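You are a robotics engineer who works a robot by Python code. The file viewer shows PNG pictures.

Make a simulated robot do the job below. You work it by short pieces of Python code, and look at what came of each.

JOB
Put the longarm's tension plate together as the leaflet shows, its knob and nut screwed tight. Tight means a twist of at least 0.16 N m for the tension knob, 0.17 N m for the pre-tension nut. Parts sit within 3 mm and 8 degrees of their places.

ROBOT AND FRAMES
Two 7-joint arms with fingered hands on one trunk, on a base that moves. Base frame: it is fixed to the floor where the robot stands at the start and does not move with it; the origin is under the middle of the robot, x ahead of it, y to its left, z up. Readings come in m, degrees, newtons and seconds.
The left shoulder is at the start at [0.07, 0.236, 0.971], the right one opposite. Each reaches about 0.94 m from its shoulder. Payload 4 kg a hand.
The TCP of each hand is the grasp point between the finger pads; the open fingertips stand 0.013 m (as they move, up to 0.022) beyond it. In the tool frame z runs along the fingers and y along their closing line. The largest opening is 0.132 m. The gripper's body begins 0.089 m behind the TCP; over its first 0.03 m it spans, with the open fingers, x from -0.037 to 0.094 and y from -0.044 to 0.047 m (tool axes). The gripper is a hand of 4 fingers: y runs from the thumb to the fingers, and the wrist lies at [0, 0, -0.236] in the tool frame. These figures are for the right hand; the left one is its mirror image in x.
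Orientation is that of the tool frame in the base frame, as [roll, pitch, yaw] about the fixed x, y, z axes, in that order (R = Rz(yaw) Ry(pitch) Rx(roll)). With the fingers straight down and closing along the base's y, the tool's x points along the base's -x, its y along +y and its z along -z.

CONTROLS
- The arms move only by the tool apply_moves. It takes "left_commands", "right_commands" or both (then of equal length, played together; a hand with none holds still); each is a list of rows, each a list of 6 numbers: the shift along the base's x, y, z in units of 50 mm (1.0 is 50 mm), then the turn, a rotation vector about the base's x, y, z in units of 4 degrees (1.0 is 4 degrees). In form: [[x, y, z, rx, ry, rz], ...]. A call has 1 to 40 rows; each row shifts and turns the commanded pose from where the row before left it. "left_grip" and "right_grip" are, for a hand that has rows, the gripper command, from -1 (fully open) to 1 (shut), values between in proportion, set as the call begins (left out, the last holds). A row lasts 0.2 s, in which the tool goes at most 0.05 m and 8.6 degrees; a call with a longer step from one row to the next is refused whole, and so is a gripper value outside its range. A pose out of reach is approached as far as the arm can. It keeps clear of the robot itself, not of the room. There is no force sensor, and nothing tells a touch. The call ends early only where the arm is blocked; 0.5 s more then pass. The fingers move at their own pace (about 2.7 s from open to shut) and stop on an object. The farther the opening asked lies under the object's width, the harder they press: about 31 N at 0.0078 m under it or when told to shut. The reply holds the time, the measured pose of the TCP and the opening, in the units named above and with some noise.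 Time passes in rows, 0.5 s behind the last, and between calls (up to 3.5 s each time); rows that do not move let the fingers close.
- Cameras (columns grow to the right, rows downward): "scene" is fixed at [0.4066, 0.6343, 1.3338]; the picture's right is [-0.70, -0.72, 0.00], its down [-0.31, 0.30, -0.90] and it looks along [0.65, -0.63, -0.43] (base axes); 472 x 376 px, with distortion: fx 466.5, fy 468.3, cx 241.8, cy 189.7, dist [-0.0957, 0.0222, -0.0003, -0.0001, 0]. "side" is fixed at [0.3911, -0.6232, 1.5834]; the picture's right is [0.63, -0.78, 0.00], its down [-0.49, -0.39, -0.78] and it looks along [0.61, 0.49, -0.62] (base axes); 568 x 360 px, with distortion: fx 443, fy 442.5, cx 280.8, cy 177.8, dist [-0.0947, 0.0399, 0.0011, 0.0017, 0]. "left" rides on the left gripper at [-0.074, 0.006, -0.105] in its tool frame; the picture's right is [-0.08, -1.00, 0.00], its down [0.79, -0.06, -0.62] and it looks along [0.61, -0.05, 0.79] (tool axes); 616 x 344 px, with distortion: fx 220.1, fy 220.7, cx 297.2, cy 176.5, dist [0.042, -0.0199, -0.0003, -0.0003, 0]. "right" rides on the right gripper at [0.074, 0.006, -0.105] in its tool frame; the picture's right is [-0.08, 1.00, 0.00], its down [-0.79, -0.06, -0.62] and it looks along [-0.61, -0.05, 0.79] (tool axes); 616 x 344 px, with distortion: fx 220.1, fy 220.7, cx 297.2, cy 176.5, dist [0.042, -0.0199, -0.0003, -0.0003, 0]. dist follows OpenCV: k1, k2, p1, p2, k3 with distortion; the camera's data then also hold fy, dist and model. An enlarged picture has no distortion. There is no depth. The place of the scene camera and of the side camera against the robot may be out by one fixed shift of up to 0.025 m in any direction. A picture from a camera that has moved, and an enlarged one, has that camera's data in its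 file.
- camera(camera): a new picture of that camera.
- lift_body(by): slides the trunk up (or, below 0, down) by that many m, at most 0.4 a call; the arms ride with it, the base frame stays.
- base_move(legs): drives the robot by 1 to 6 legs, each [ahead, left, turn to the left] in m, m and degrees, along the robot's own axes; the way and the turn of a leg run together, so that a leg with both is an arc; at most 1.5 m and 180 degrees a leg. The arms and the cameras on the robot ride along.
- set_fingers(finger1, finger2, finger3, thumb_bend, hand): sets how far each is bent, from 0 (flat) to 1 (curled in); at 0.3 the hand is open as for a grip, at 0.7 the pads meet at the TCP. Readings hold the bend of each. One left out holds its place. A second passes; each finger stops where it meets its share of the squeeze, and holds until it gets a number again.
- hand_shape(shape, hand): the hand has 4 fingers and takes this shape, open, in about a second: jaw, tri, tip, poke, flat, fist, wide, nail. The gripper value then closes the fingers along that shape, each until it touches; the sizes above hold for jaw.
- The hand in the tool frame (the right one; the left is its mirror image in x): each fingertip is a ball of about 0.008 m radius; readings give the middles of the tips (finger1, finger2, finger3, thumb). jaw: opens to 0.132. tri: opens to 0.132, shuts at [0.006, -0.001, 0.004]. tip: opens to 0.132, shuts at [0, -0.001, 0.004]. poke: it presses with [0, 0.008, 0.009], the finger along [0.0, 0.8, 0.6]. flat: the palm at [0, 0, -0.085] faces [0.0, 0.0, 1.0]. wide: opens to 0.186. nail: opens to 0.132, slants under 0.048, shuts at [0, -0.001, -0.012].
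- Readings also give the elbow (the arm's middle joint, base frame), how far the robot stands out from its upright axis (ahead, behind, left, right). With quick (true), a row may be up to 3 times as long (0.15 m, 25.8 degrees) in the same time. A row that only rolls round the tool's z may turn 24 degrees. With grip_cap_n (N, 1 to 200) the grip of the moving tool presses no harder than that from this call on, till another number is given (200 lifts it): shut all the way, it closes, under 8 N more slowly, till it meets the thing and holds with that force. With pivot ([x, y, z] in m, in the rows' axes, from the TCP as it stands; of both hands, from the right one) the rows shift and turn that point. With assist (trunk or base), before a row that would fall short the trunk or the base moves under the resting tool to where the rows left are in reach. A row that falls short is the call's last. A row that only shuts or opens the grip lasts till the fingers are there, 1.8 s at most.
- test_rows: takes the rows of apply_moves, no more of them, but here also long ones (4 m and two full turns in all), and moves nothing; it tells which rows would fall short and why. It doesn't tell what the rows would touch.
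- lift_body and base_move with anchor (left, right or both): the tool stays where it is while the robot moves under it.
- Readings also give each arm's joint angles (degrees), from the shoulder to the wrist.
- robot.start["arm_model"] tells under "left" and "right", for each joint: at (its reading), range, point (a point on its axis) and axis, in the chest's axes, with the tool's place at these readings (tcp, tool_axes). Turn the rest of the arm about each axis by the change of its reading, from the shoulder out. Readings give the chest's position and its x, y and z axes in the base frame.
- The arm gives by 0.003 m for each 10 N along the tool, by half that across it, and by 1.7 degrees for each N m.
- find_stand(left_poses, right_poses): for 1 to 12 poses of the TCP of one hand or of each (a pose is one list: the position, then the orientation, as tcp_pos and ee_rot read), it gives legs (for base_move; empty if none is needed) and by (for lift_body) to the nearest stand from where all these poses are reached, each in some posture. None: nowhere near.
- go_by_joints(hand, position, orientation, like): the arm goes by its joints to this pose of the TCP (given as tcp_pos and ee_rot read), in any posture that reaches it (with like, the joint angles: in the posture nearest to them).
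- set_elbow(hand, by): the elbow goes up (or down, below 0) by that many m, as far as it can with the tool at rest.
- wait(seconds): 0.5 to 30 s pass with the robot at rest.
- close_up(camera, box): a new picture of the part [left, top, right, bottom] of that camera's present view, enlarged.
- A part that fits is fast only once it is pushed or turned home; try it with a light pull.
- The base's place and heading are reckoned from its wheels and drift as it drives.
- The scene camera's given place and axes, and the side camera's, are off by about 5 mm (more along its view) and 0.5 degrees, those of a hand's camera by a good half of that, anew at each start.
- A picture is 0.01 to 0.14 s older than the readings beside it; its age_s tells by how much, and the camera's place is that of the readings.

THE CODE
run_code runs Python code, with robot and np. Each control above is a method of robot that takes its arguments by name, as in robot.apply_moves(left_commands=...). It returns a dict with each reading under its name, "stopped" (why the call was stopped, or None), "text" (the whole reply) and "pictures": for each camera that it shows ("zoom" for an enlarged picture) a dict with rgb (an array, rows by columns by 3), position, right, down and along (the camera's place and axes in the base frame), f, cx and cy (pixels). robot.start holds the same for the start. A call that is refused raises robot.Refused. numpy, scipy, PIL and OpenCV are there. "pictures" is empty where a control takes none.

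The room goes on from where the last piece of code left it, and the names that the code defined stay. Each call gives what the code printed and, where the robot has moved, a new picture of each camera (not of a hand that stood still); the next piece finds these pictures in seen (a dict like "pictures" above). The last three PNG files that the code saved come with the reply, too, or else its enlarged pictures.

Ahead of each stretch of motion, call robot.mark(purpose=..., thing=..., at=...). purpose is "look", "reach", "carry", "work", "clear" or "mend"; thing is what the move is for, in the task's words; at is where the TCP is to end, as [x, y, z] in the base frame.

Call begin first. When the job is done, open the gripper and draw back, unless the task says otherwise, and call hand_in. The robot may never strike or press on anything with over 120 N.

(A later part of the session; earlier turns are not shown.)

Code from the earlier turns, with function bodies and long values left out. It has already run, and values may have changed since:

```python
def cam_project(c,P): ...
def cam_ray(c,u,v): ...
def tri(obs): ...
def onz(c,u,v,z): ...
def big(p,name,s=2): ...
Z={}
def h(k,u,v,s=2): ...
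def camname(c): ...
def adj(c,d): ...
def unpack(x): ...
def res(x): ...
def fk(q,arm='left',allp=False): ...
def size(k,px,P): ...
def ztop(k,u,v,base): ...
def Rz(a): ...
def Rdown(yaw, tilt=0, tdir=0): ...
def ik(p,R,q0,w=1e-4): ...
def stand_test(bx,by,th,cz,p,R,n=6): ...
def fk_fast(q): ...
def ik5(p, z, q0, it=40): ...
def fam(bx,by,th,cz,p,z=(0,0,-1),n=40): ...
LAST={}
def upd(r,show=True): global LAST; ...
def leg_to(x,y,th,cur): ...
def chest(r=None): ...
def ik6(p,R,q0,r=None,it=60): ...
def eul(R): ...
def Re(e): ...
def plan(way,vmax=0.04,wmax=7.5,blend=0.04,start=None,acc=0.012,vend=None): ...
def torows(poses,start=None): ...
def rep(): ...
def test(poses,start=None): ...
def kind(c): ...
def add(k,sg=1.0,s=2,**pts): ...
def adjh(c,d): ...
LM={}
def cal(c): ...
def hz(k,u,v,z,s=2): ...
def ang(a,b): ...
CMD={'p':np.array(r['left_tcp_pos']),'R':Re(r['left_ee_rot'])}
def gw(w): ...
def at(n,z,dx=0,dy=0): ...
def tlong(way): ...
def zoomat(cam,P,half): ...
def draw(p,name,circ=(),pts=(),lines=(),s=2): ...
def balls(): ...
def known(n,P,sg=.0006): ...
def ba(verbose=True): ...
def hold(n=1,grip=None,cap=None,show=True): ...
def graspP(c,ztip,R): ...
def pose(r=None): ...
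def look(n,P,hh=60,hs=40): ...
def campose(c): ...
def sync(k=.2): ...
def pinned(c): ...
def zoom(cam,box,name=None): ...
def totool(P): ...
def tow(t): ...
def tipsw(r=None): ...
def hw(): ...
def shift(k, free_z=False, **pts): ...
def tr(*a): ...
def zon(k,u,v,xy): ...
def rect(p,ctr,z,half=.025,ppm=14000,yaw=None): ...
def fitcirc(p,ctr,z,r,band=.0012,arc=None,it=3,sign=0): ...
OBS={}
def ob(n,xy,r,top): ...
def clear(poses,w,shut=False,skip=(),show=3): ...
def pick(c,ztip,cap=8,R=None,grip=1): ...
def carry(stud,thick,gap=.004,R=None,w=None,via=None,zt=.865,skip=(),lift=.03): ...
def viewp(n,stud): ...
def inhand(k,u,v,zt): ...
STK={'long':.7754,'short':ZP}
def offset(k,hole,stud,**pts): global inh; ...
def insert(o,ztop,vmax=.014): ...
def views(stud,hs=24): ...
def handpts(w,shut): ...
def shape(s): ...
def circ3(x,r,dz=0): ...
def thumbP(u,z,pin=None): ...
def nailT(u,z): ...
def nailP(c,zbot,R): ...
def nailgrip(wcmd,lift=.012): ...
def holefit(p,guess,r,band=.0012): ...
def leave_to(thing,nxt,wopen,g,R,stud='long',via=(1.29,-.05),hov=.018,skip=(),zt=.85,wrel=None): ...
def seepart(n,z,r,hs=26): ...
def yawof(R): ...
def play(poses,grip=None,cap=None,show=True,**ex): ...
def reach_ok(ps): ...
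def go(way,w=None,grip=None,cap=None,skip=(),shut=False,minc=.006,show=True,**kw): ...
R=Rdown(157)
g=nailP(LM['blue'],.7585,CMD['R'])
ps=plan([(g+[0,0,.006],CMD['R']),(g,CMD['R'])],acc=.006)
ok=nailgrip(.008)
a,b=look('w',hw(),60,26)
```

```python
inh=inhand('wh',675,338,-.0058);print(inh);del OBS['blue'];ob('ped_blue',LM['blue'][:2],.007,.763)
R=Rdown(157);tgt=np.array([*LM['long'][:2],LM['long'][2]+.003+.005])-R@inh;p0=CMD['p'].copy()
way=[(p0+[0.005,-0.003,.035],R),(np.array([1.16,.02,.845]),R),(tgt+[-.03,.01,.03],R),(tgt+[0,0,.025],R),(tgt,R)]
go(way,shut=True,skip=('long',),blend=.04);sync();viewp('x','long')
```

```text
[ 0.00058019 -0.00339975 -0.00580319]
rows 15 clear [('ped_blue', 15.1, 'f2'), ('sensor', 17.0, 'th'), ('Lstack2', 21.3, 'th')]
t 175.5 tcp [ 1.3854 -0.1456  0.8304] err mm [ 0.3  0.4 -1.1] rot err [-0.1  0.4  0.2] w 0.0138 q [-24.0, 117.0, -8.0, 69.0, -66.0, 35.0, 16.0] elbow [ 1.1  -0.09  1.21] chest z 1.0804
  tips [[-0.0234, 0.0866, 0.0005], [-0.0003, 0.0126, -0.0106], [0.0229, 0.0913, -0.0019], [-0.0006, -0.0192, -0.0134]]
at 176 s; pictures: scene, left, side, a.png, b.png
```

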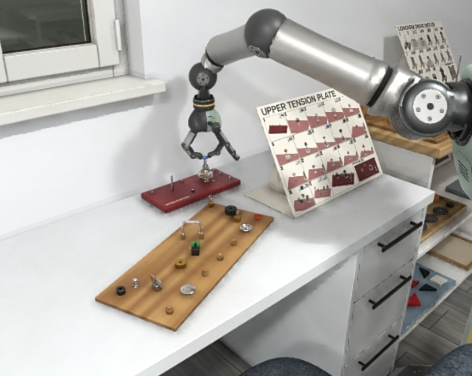

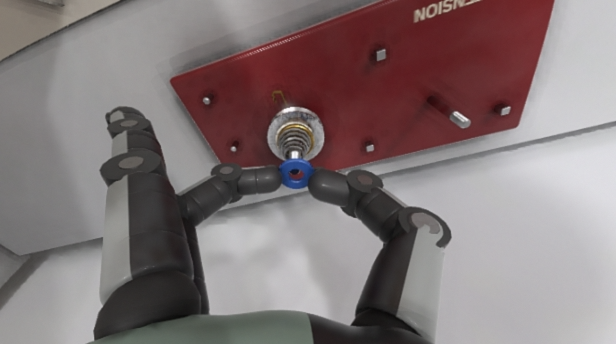

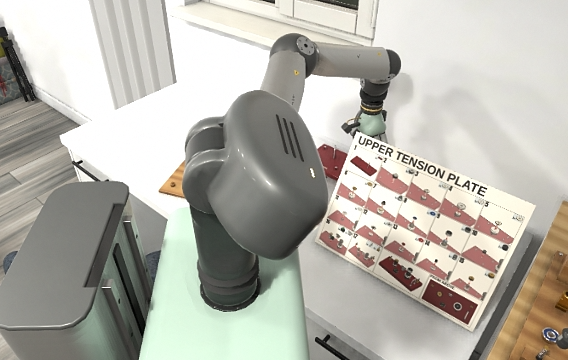

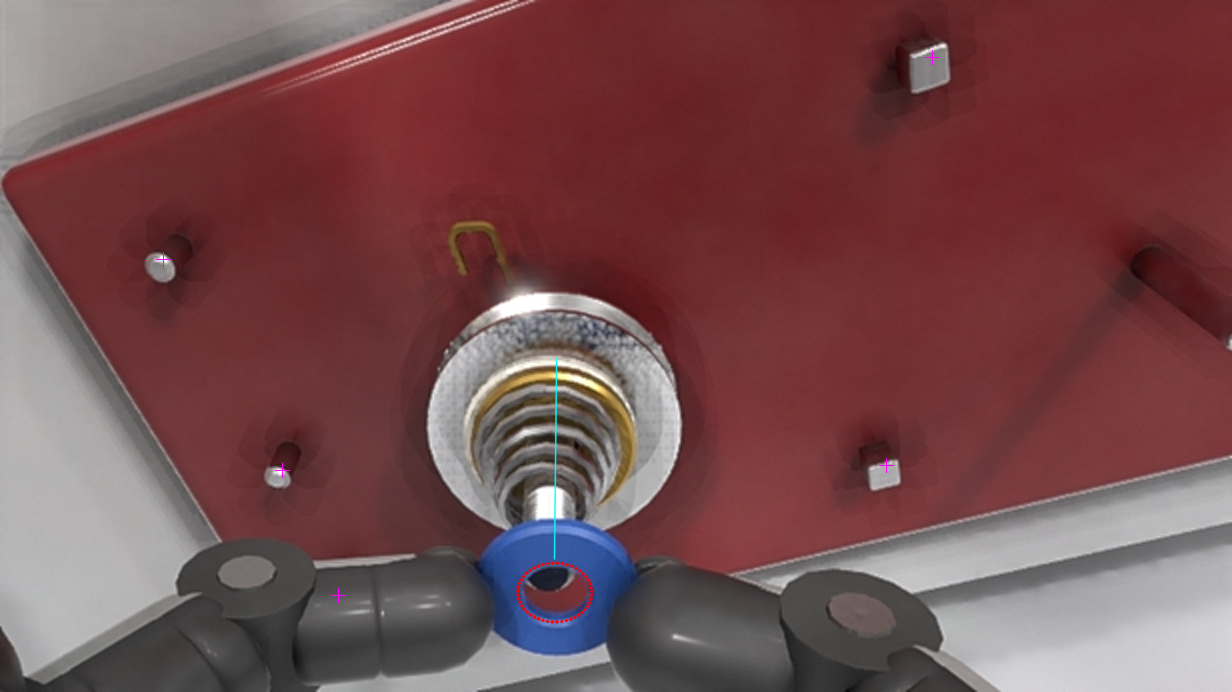

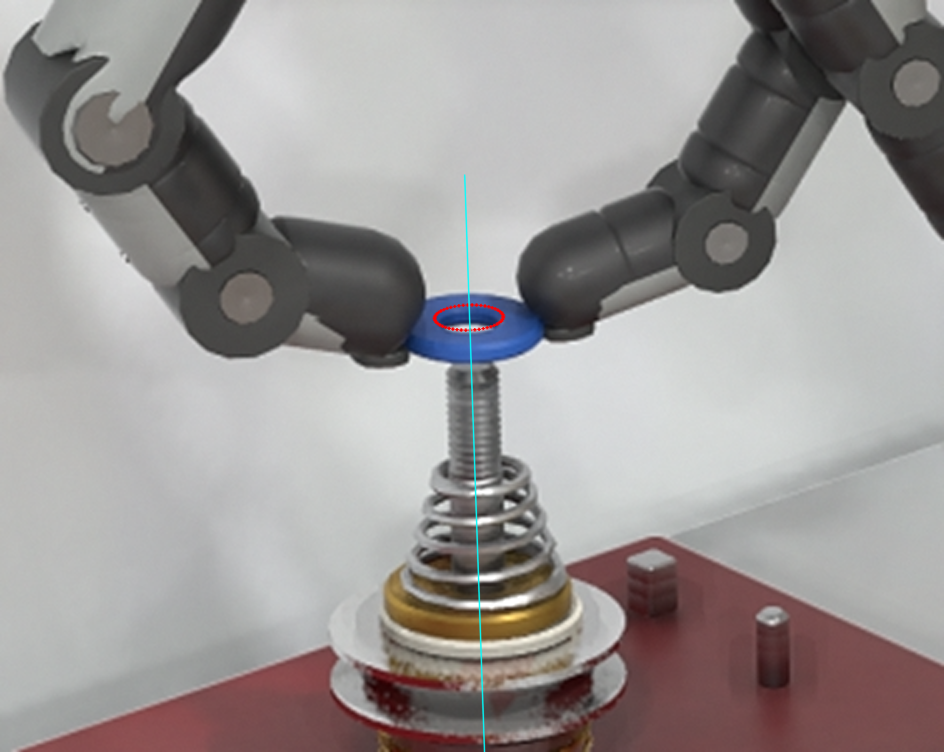

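```python
o,s=offset('xh',(555,593),'long',q2=(160,268),q1=(278,476),pM=(884,474),pF=(930,72))
print(zon('xs',482,478,LM['long']))
```

```text
shift mm [ 1.19 -0.88  0.92] rms 1.78
inh [ 0.0006 -0.0035 -0.0058] hole-stud mm [-1.05  1.02  6.86]
[ 1.38629278 -0.14388042  0.81155198]
at 176 s; pictures: none, as the robot has not moved
```

```python
STK['long']=.8125
insert(o*.85,STK['long']+.003+.0003+.0005); views('long')
```

```text
t 177.0 tcp [ 1.385  -0.1465  0.8095] err mm [-1.   0.3 -1. ] rot err [-0.1  0.3  0.1] w 0.0141 q [-26.0, 116.0, -8.0, 69.0, -64.0, 34.0, 17.0] elbow [ 1.1  -0.09  1.2 ] chest z 1.0804
  tips [[-0.0234, 0.0866, 0.0005], [-0.0003, 0.0126, -0.0106], [0.0229, 0.0913, -0.0019], [-0.0006, -0.0192, -0.0134]]
at 177 s; pictures: scene, left, side, a.png, b.png
```

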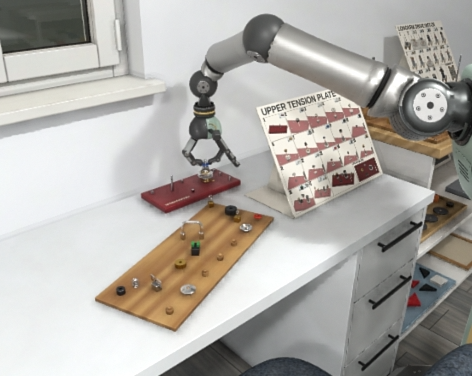

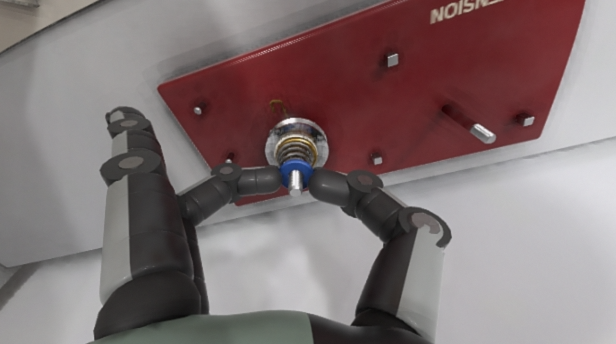

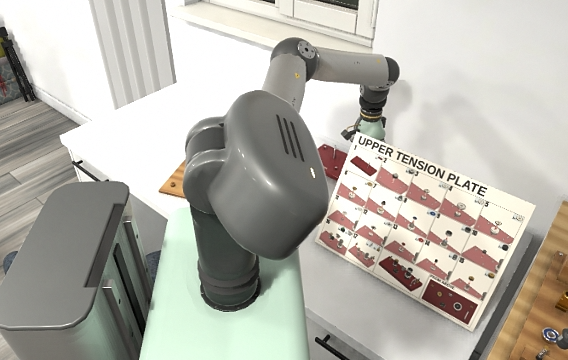

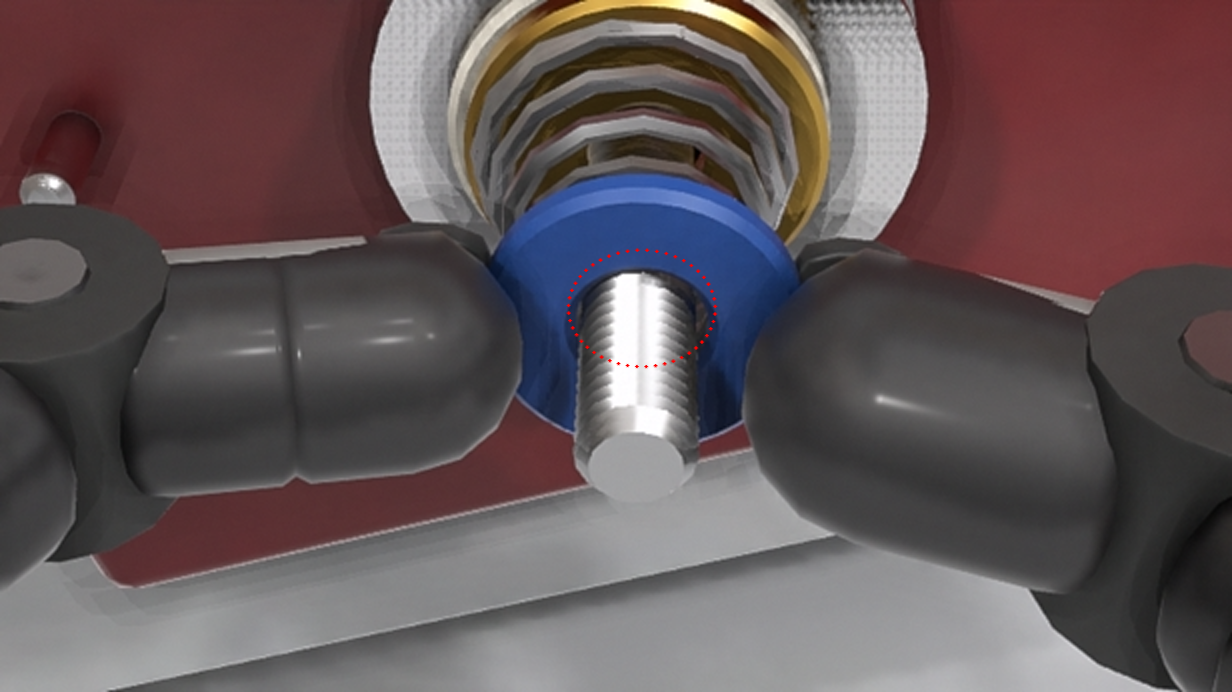

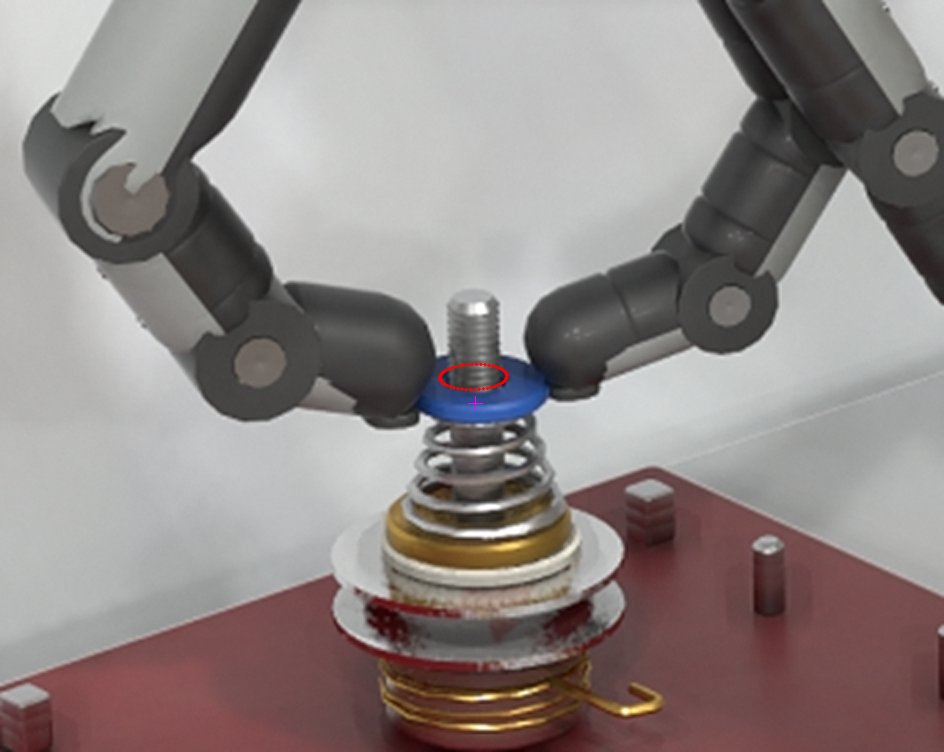

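```python
Z['k']=zoomat('scene',at('knob',.76),20);draw(Z['k'],'a.png',[(at('knob',.769),.016,'h',(255,0,0)),(at('knob',.7505),.016,'h',(0,255,0))])
Z['ks']=zoomat('side',[1.17,-.30,.85],60);draw(Z['ks'],'b.png')
Z['kl']=zoom('scene',[255,95,385,220]);draw(Z['kl'],'c.png')
_s=LAST['left_shape'];LAST['left_shape']='jaw'
for yaw in range(150,330,15):
    R=Rdown(yaw);g=graspP(LM['knob'],.762,R)
    print(yaw,clear([(g,R)],.05,False,('knob',)),clear([(g,R)],.03,True,('knob',)))
LAST['left_shape']=_s
```

```text
150 [('red', 8.1, 'f'), ('eye2', 13.2, 'f'), ('eye1', 33.4, 'th')] [('eye2', 5.6, 'f'), ('red', 11.8, 'f'), ('eye1', 33.4, 'th')]
165 [('red', 15.3, 'f'), ('eye2', 22.7, 'f'), ('eye1', 44.3, 'th')] [('eye2', 14.1, 'f'), ('red', 16.9, 'f'), ('eye1', 43.2, 'th')]
180 [('eye2', 24.7, 'th'), ('red', 25.3, 'f'), ('eye1', 45.4, 'f')] [('eye2', 20.9, 'th'), ('red', 24.7, 'f'), ('eye1', 39.1, 'f')]
195 [('eye2', 16.0, 'th'), ('eye1', 34.9, 'f'), ('red', 35.3, 'f')] [('eye2', 13.5, 'th'), ('eye1', 31.1, 'f'), ('red', 32.1, 'f')]
210 [('eye2', 6.6, 'th'), ('eye1', 24.8, 'f'), ('cup', 44.9, 'th')] [('eye2', 5.4, 'th'), ('eye1', 23.2, 'f'), ('red', 40.0, 'f')]
225 [('eye2', -3.2, 'th'), ('eye1', 13.0, 'f'), ('cup', 36.6, 'th')] [('eye2', -3.9, 'th'), ('eye1', 12.5, 'f'), ('leaflet', 37.3, 'cam')]
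240 [('eye2', -12.7, 'th'), ('eye1', 0.9, 'f'), ('leaflet', 25.4, 'cam')] [('eye2', -12.7, 'th'), ('eye1', 3.8, 'f'), ('leaflet', 25.4, 'cam')]
255 [('eye2', -12.7, 'th'), ('eye1', -3.4, 'f'), ('leaflet', 18.1, 'cam')] [('eye2', -12.7, 'th'), ('eye1', 2.0, 'f'), ('leaflet', 18.1, 'cam')]
270 [('eye2', -7.5, 'th'), ('eye1', 3.1, 'f'), ('leaflet', 15.7, 'cam')] [('eye2', -7.8, 'th'), ('eye1', 7.5, 'f'), ('leaflet', 15.7, 'cam')]
285 [('eye2', 2.5, 'th'), ('eye1', 2.8, 'f'), ('red', 17.9, 'th')] [('eye2', 1.5, 'th'), ('eye1', 7.2, 'f'), ('leaflet', 18.6, 'cam')]
300 [('eye1', -3.2, 'f'), ('eye2', 12.1, 'th'), ('red', 17.5, 'th')] [('eye1', 2.2, 'f'), ('eye2', 10.2, 'th'), ('red', 23.4, 'th')]
315 [('eye1', 0.3, 'f'), ('eye2', 21.2, 'th'), ('red', 21.5, 'th')] [('eye1', 3.5, 'f'), ('eye2', 17.8, 'th'), ('red', 26.6, 'th')]
at 177 s; pictures: a.png, b.png, c.png
```

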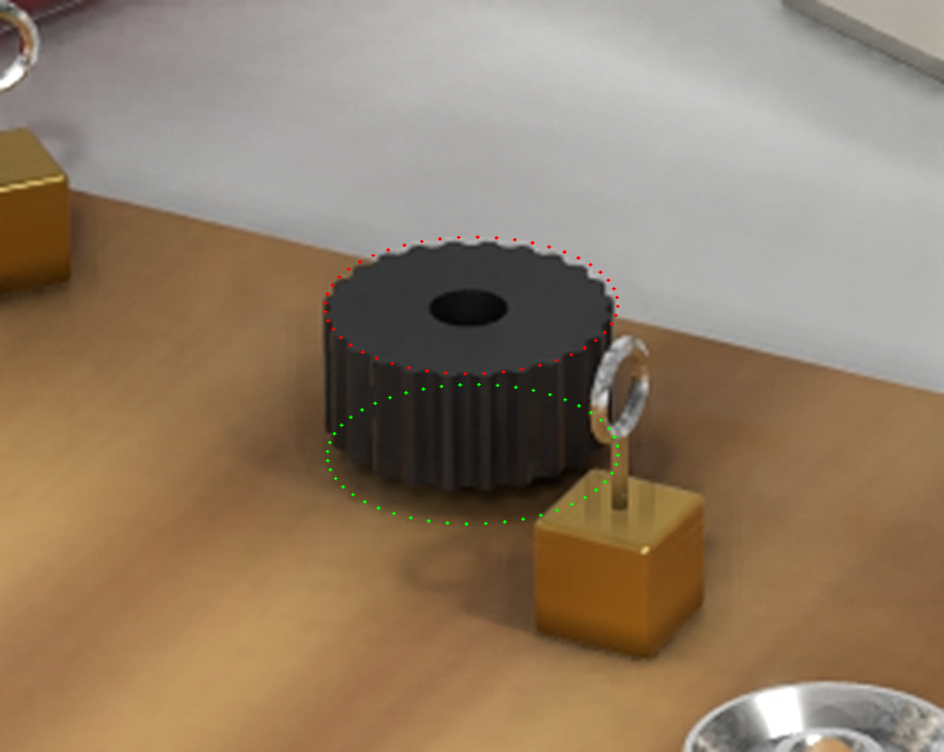

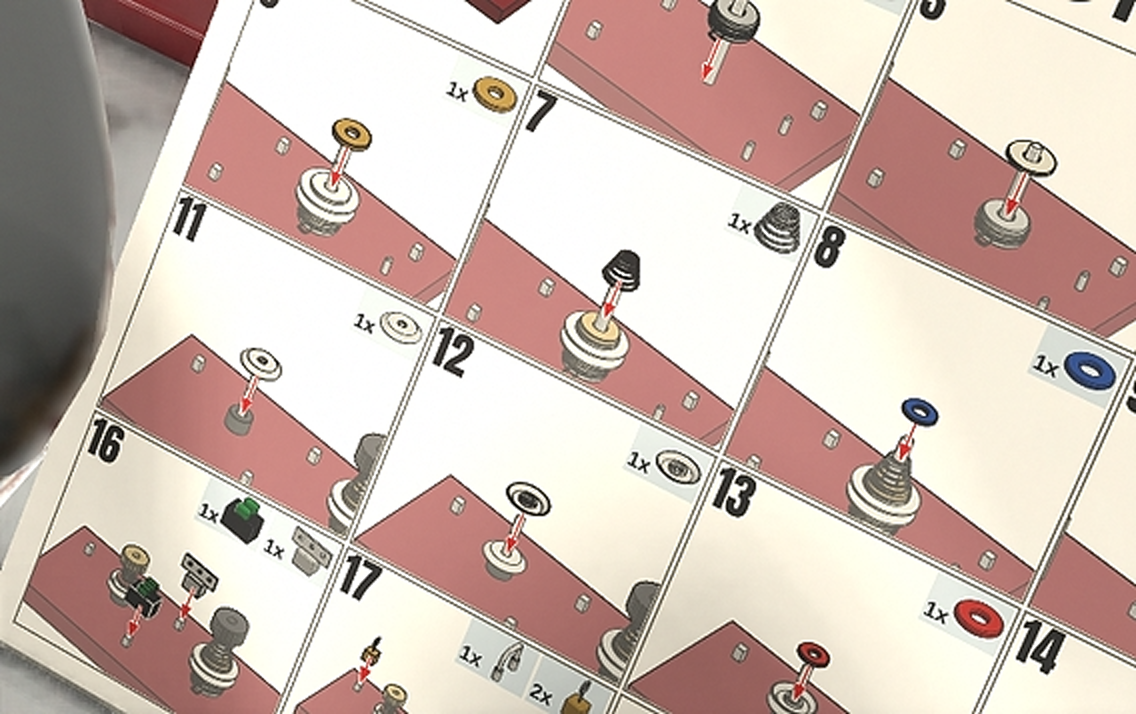

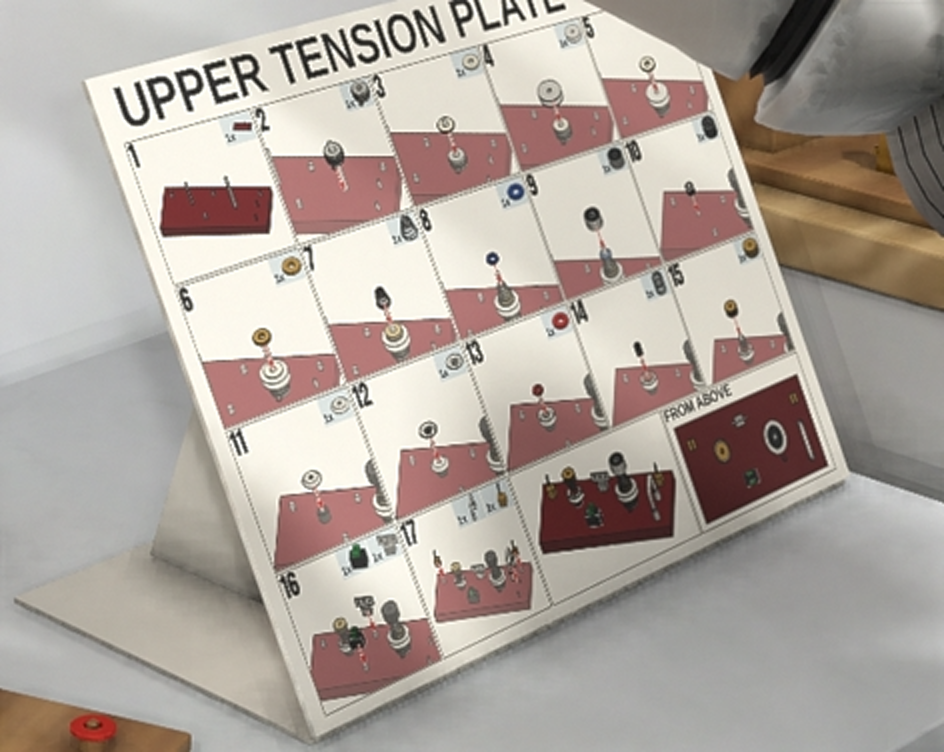

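```python
a=zoom('side',[440,185,535,245]);draw(a,'a.png')
a=zoom('side',[345,235,465,311]);draw(a,'b.png')
a=zoom('scene',[318,112,358,144]);draw(a,'c.png')
```

```text
at 177 s; pictures: a.png, b.png, c.png
```

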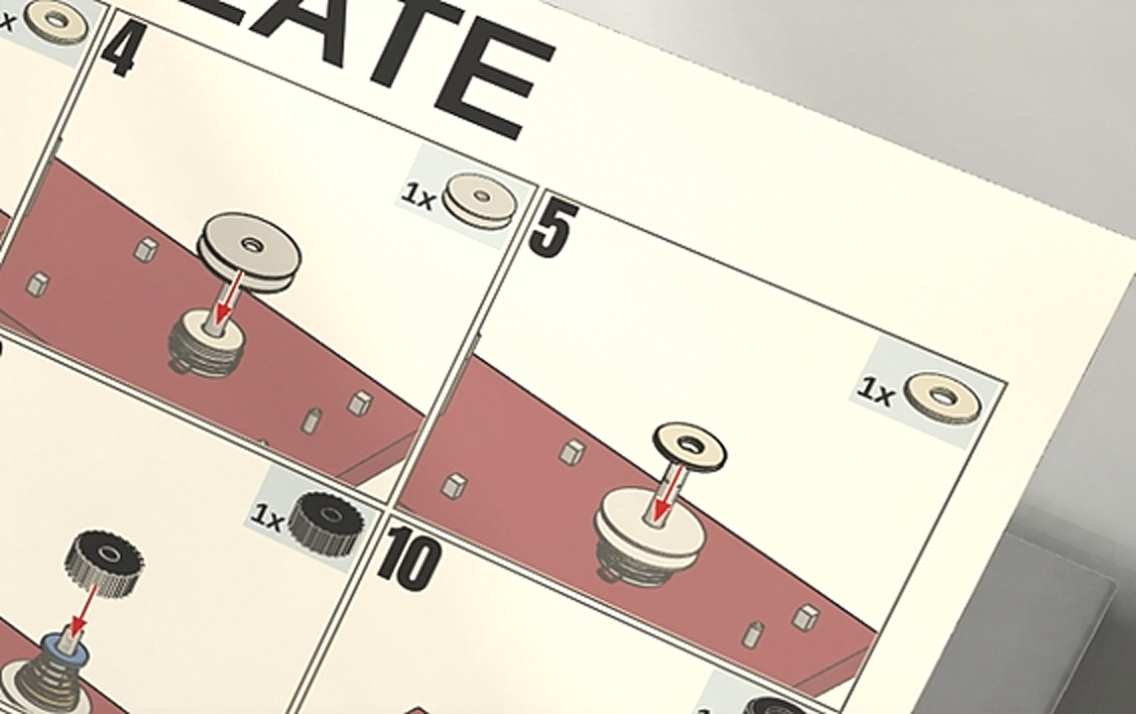

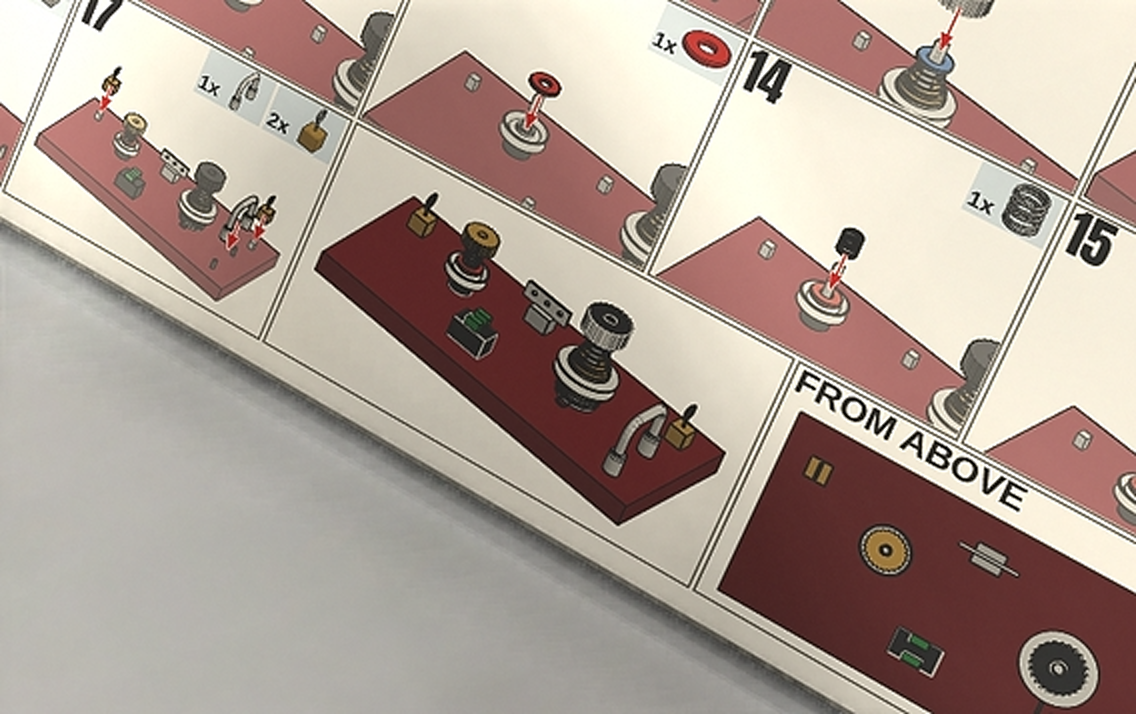

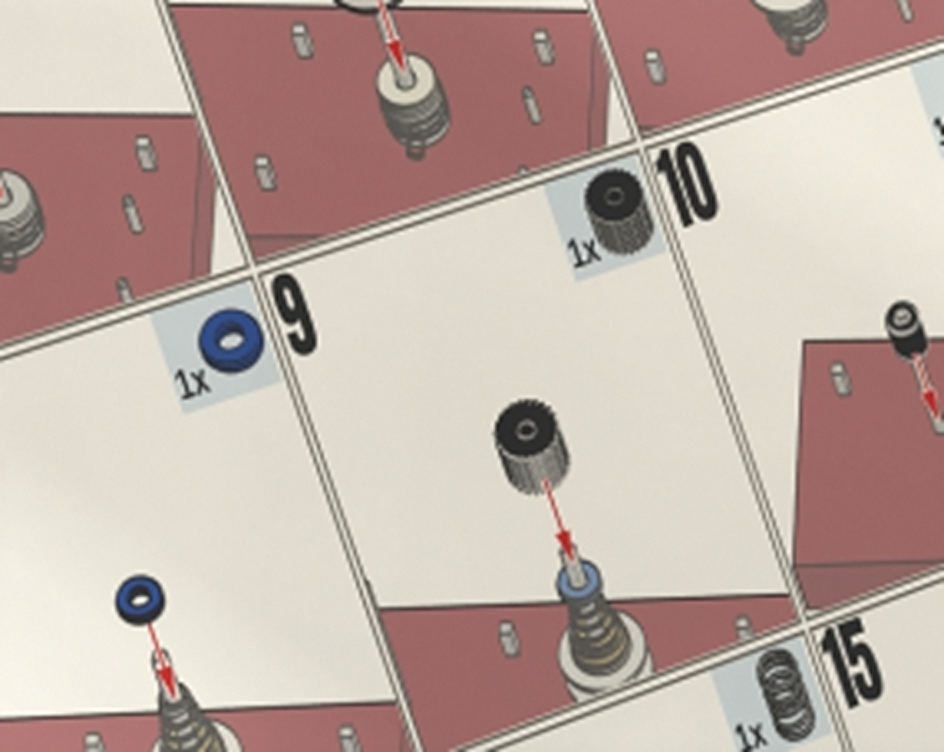

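```python
STK['long']=.8155;OBS['Lstack2']=(LM['long'][:2].copy(),.012,.8155)
robot.mark(purpose='clear',thing='blue washer',at=(CMD['p']+[0,0,.05]).tolist())
shape('jaw')
R=Rdown(188);g=graspP(LM['knob'],.7625,R)
robot.mark(purpose='reach',thing='tension knob',at=g.tolist())
p0=CMD['p'].copy()
way=[(p0+[0,0,.045],CMD['R']),(np.array([1.27,-.085,.86]),Rdown(178)),(g+[0,0,.07],R),(g+[0,0,.026],R)]
print(clear(plan(way),.13,False,('knob',)))
go(way,w=.05,grip=gw(.05),cap=12,skip=('knob','long','Lstack2'),blend=.04);sync()
c,r=seepart('knob',.7688,.016)
Z['st']=zoomat('scene',at('long',.805),24);draw(Z['st'],'c.png',[(at('long',STK['long']),.011,'h',(255,0,0))])
```

```text
[('leaflet', 12.6, 'f'), ('q2', 32.5, 'f'), ('short', 34.7, 'th')]
rows 11 clear [('Lstack', 17.4, 'th'), ('eye2', 20.7, 'th'), ('q1', 34.6, 'f')]
t 180.7 tcp [ 1.2002 -0.0737  0.7919] err mm [-0.6  0.6 -0.6] rot err [-0.   0.1 -0. ] w 0.0497 q [36.0, 126.0, -64.0, 113.0, -59.0, 17.0, 56.0] elbow [0.96 0.04 1.23] chest z 1.0798
  tips [[-0.0226, 0.0338, 0.0054], [0.0005, 0.0324, 0.005], [0.0231, 0.0334, 0.005], [0.0, -0.0342, 0.0025]]
knob [ 1.2025 -0.0744  0.7688] dia 32.03 0.5888888888888889 off [ 1.8 -1.1 -0.3]
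at 181 s; pictures: scene, left, side, a.png, b.png, c.png
```

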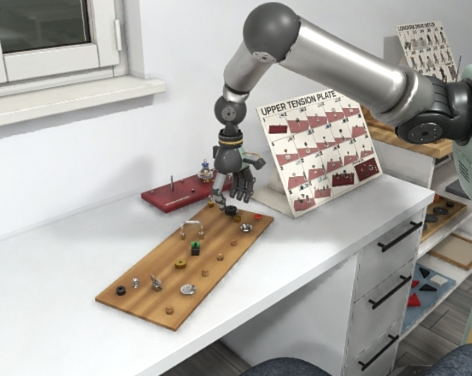

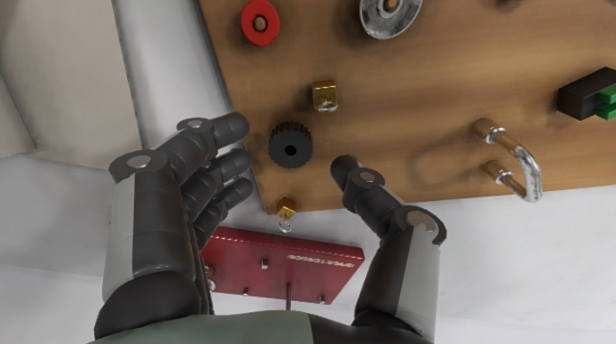

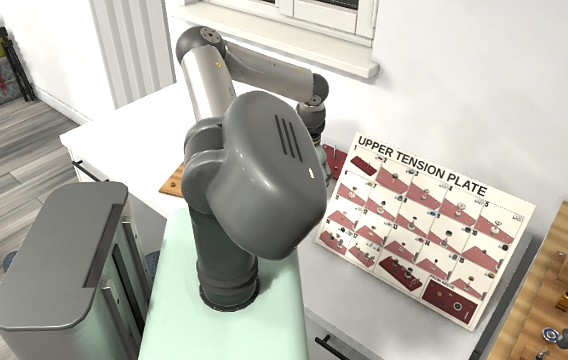

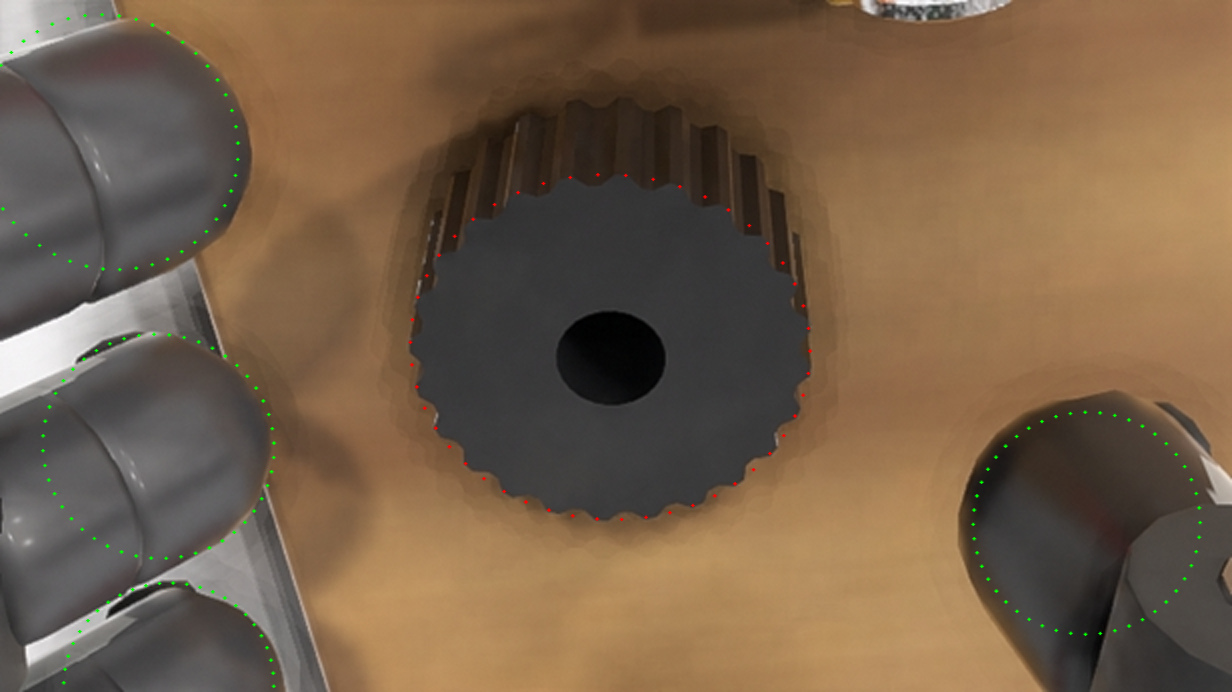

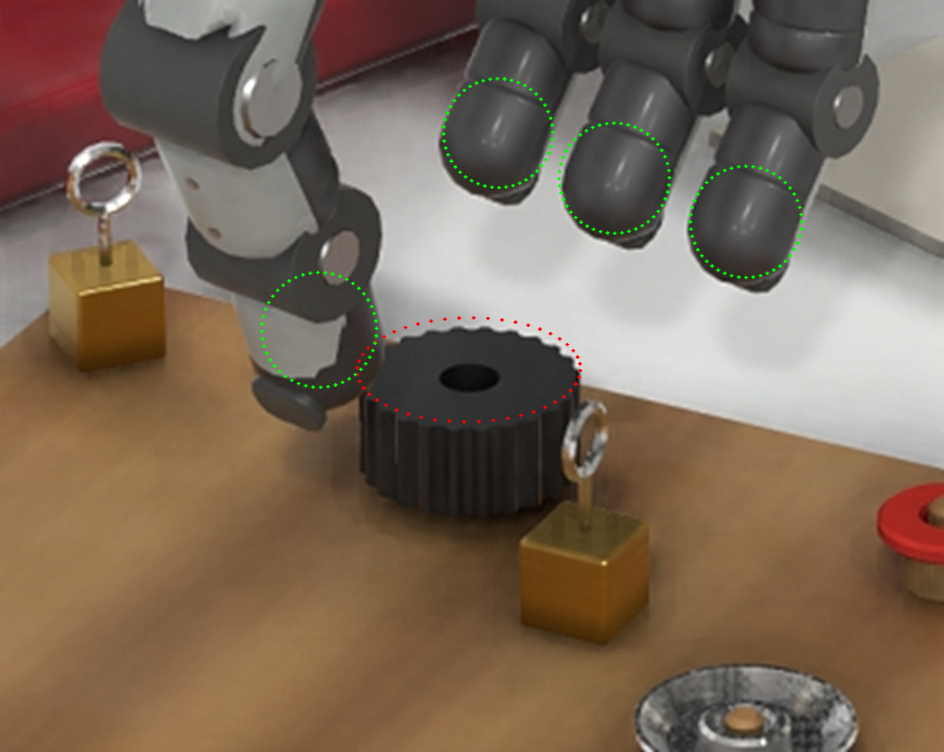

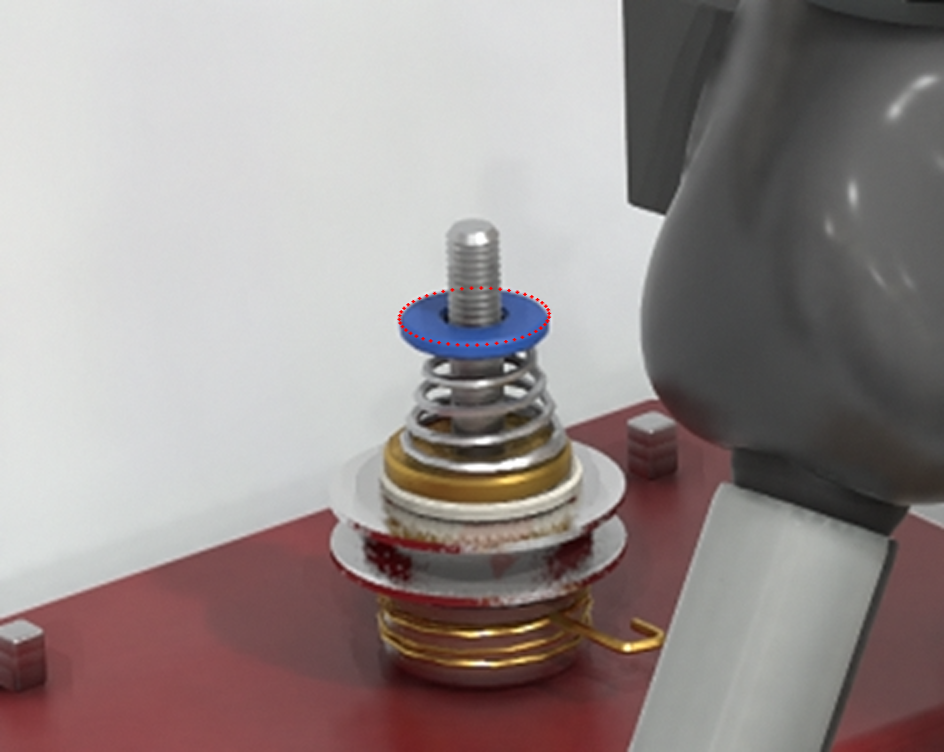

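```python
P=tr(('wh',611,358),('ws',469,377))
c=hz('wh',611,358,.7684);print(c);LM['knob']=c
R=CMD['R'];g=graspP(c,.7615,R)
ps=plan([(g+[0,0,.012],R),(g,R)],acc=.008);print(clear(ps,.05,False,('knob',)),reach_ok(ps));play(ps)
hold(5,grip=gw(.022),cap=12)
robot.mark(purpose='carry',thing='tension knob',at=[1.387,-.143,.84])
play(plan([(CMD['p']+[0,0,.012],R)],acc=.004,vmax=.007))
inh=np.array([0,-.001,-.0030])
a,b=look('w',hw(),70,26);draw(a,'a.png',[(hw(),.016,'h',(255,0,0))]+balls());draw(b,'b.png',[(hw(),.016,'h',(255,0,0))]+balls())
```

```text
[ 1.2029 -0.0744  0.7675] [0.39 0.39]
[ 1.20274194 -0.07427161  0.7684    ]
[('eye2', 20.9, 'th'), ('red', 32.8, 'f'), ('eye1', 39.0, 'f')] True
t 181.9 tcp [ 1.2033 -0.0741  0.7654] err mm [ 0.4  1.2 -0.1] rot err [-0.   0.1 -0. ] w 0.0497 q [36.0, 123.0, -67.0, 112.0, -56.0, 15.0, 56.0] elbow [0.98 0.04 1.22] chest z 1.0798
  tips [[-0.0226, 0.0338, 0.0054], [0.0005, 0.0324, 0.005], [0.0231, 0.0334, 0.005], [0.0, -0.0342, 0.0025]]
t 184.4 tcp [ 1.2029 -0.0743  0.7653] err mm [ 0.   1.  -0.2] rot err [-0.1  0.1  0. ] w 0.0241 q [36.0, 123.0, -67.0, 112.0, -56.0, 15.0, 56.0] elbow [0.98 0.04 1.22] chest z 1.0798
  tips [[-0.0229, 0.0147, 0.0035], [0.0005, 0.0243, 0.0057], [0.0228, 0.0146, 0.0039], [0.0006, -0.0198, 0.0034]]
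t 185.5 tcp [ 1.2028 -0.0759  0.7762] err mm [-0.1 -0.6 -1.3] rot err [-0.   0.1 -0. ] w 0.0236 q [36.0, 124.0, -66.0, 113.0, -58.0, 16.0, 56.0] elbow [0.97 0.04 1.23] chest z 1.0798
  tips [[-0.0228, 0.0172, 0.004], [-0.0002, 0.0233, 0.006], [0.022, 0.016, 0.0044], [0.0008, -0.0218, 0.0042]]
at 185 s; pictures: scene, left, side, a.png, b.png
```

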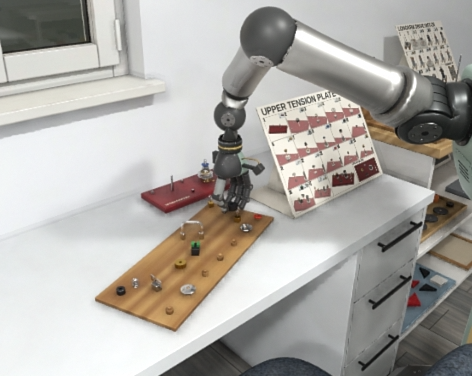

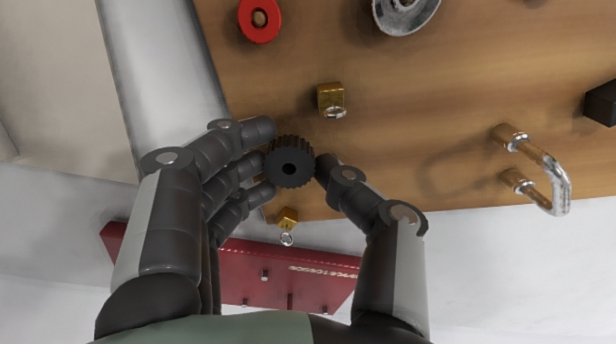

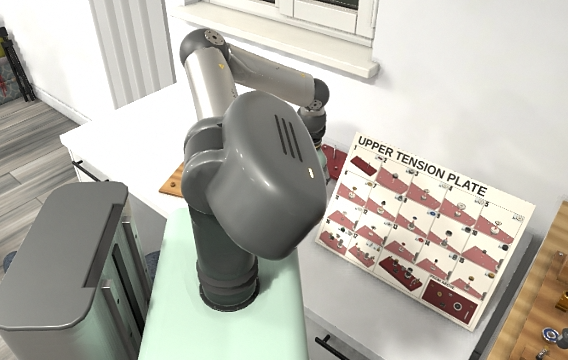

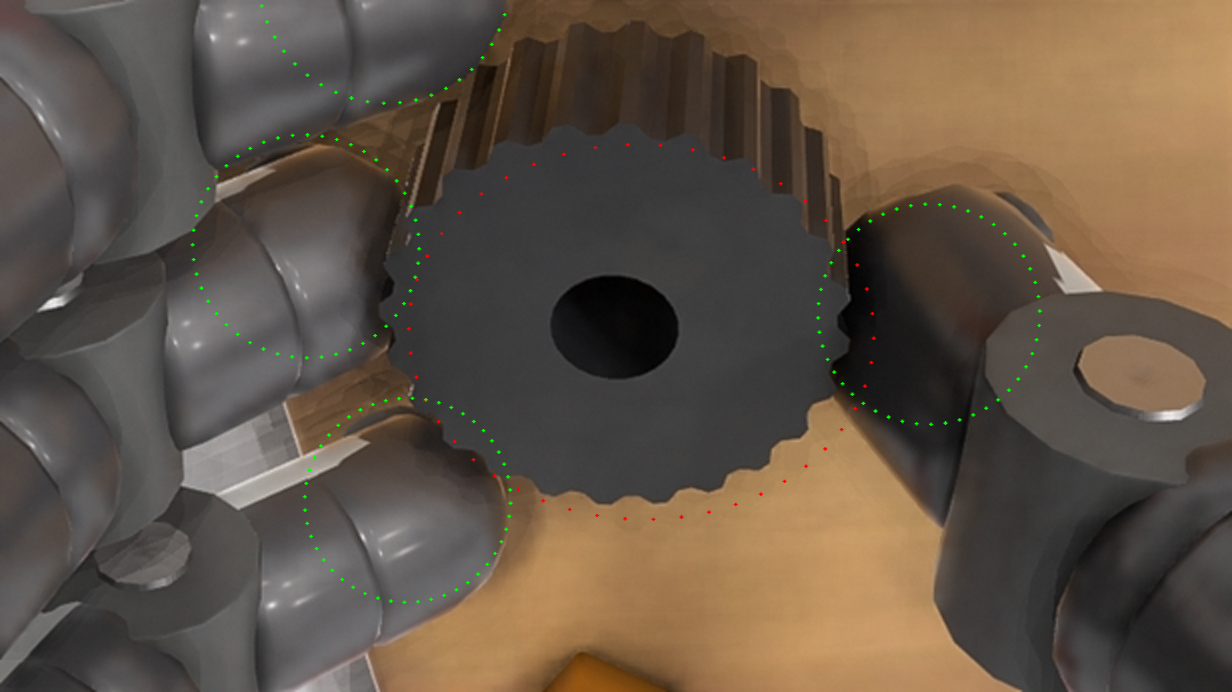

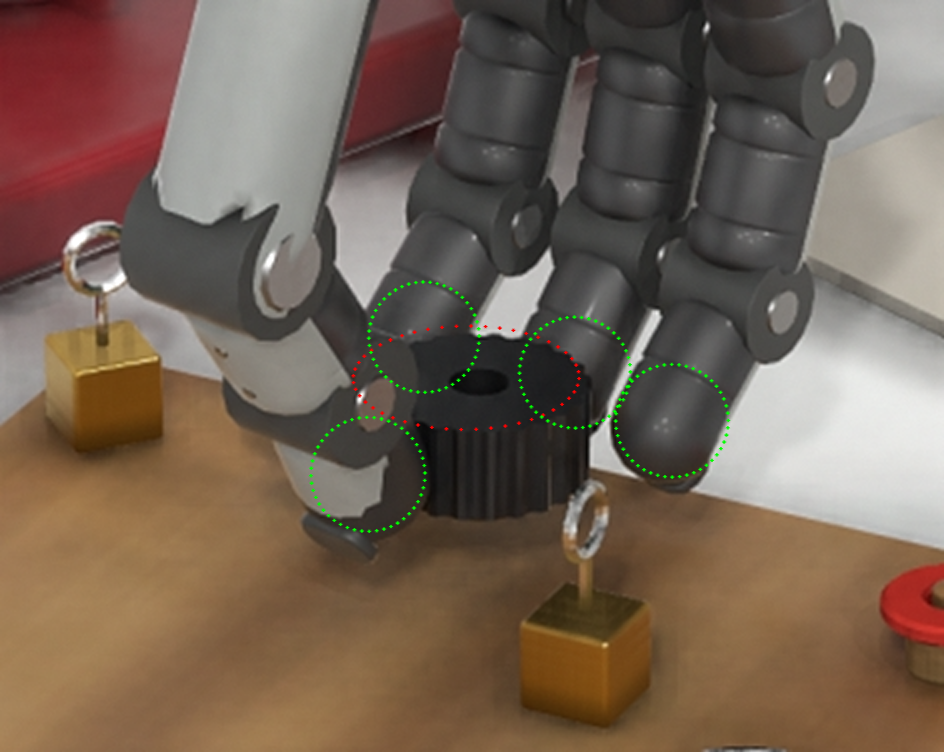

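```python
inh=inhand('wh',614,327,-.0022);print(inh)
cs=[(hw(),.016,'h',(255,0,0)),(hw()-[0,0,.014],.016,'h',(0,255,0)),(hw(),.0043,'h',(255,0,0))]
draw(Z['wh'],'a.png',cs);draw(Z['ws'],'b.png',cs)
R=Rdown(295);tgt=np.array([*LM['long'][:2],LM['long'][2]+.018+.004])-R@inh;p0=CMD['p'].copy()
way=[(p0+[0,0,.04],Rdown(190)),(np.array([1.30,-.075,.875]),Rdown(235)),(tgt+[0,0,.022],Rdown(285)),(tgt,R)]
ps=plan(way,blend=.04,wmax=8.3);print(len(ps),clear(ps,.03,True,('knob','long')));test(ps)
ps2=[(tgt,Rdown(y)) for y in np.linspace(295,-15,15)];print(clear(ps2,.05,True,('knob','long','Lstack2')));test(ps+ps2[1:])
```

```text
[-0.00081733  0.00094379 -0.00219986]
17 [('eye2', 19.2, 'th'), ('Lstack2', 21.5, 'f'), ('leaflet', 28.9, 'cam')]
every row is in reach
left fingertips at the last pose, as now bent (base frame): [[1.411, -0.155, 0.845], [1.406, -0.132, 0.843], [1.39, -0.114, 0.845], [1.366, -0.151, 0.845]]
[('wall', 31.8, 'cam'), ('sill', 43.0, 'cam'), ('Lstack', 47.8, 'f')]
every row is in reach
left fingertips at the last pose, as now bent (base frame): [[1.412, -0.131, 0.845], [1.391, -0.12, 0.843], [1.367, -0.12, 0.845], [1.38, -0.163, 0.845]]
at 185 s; pictures: scene, side, a.png, b.png
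```

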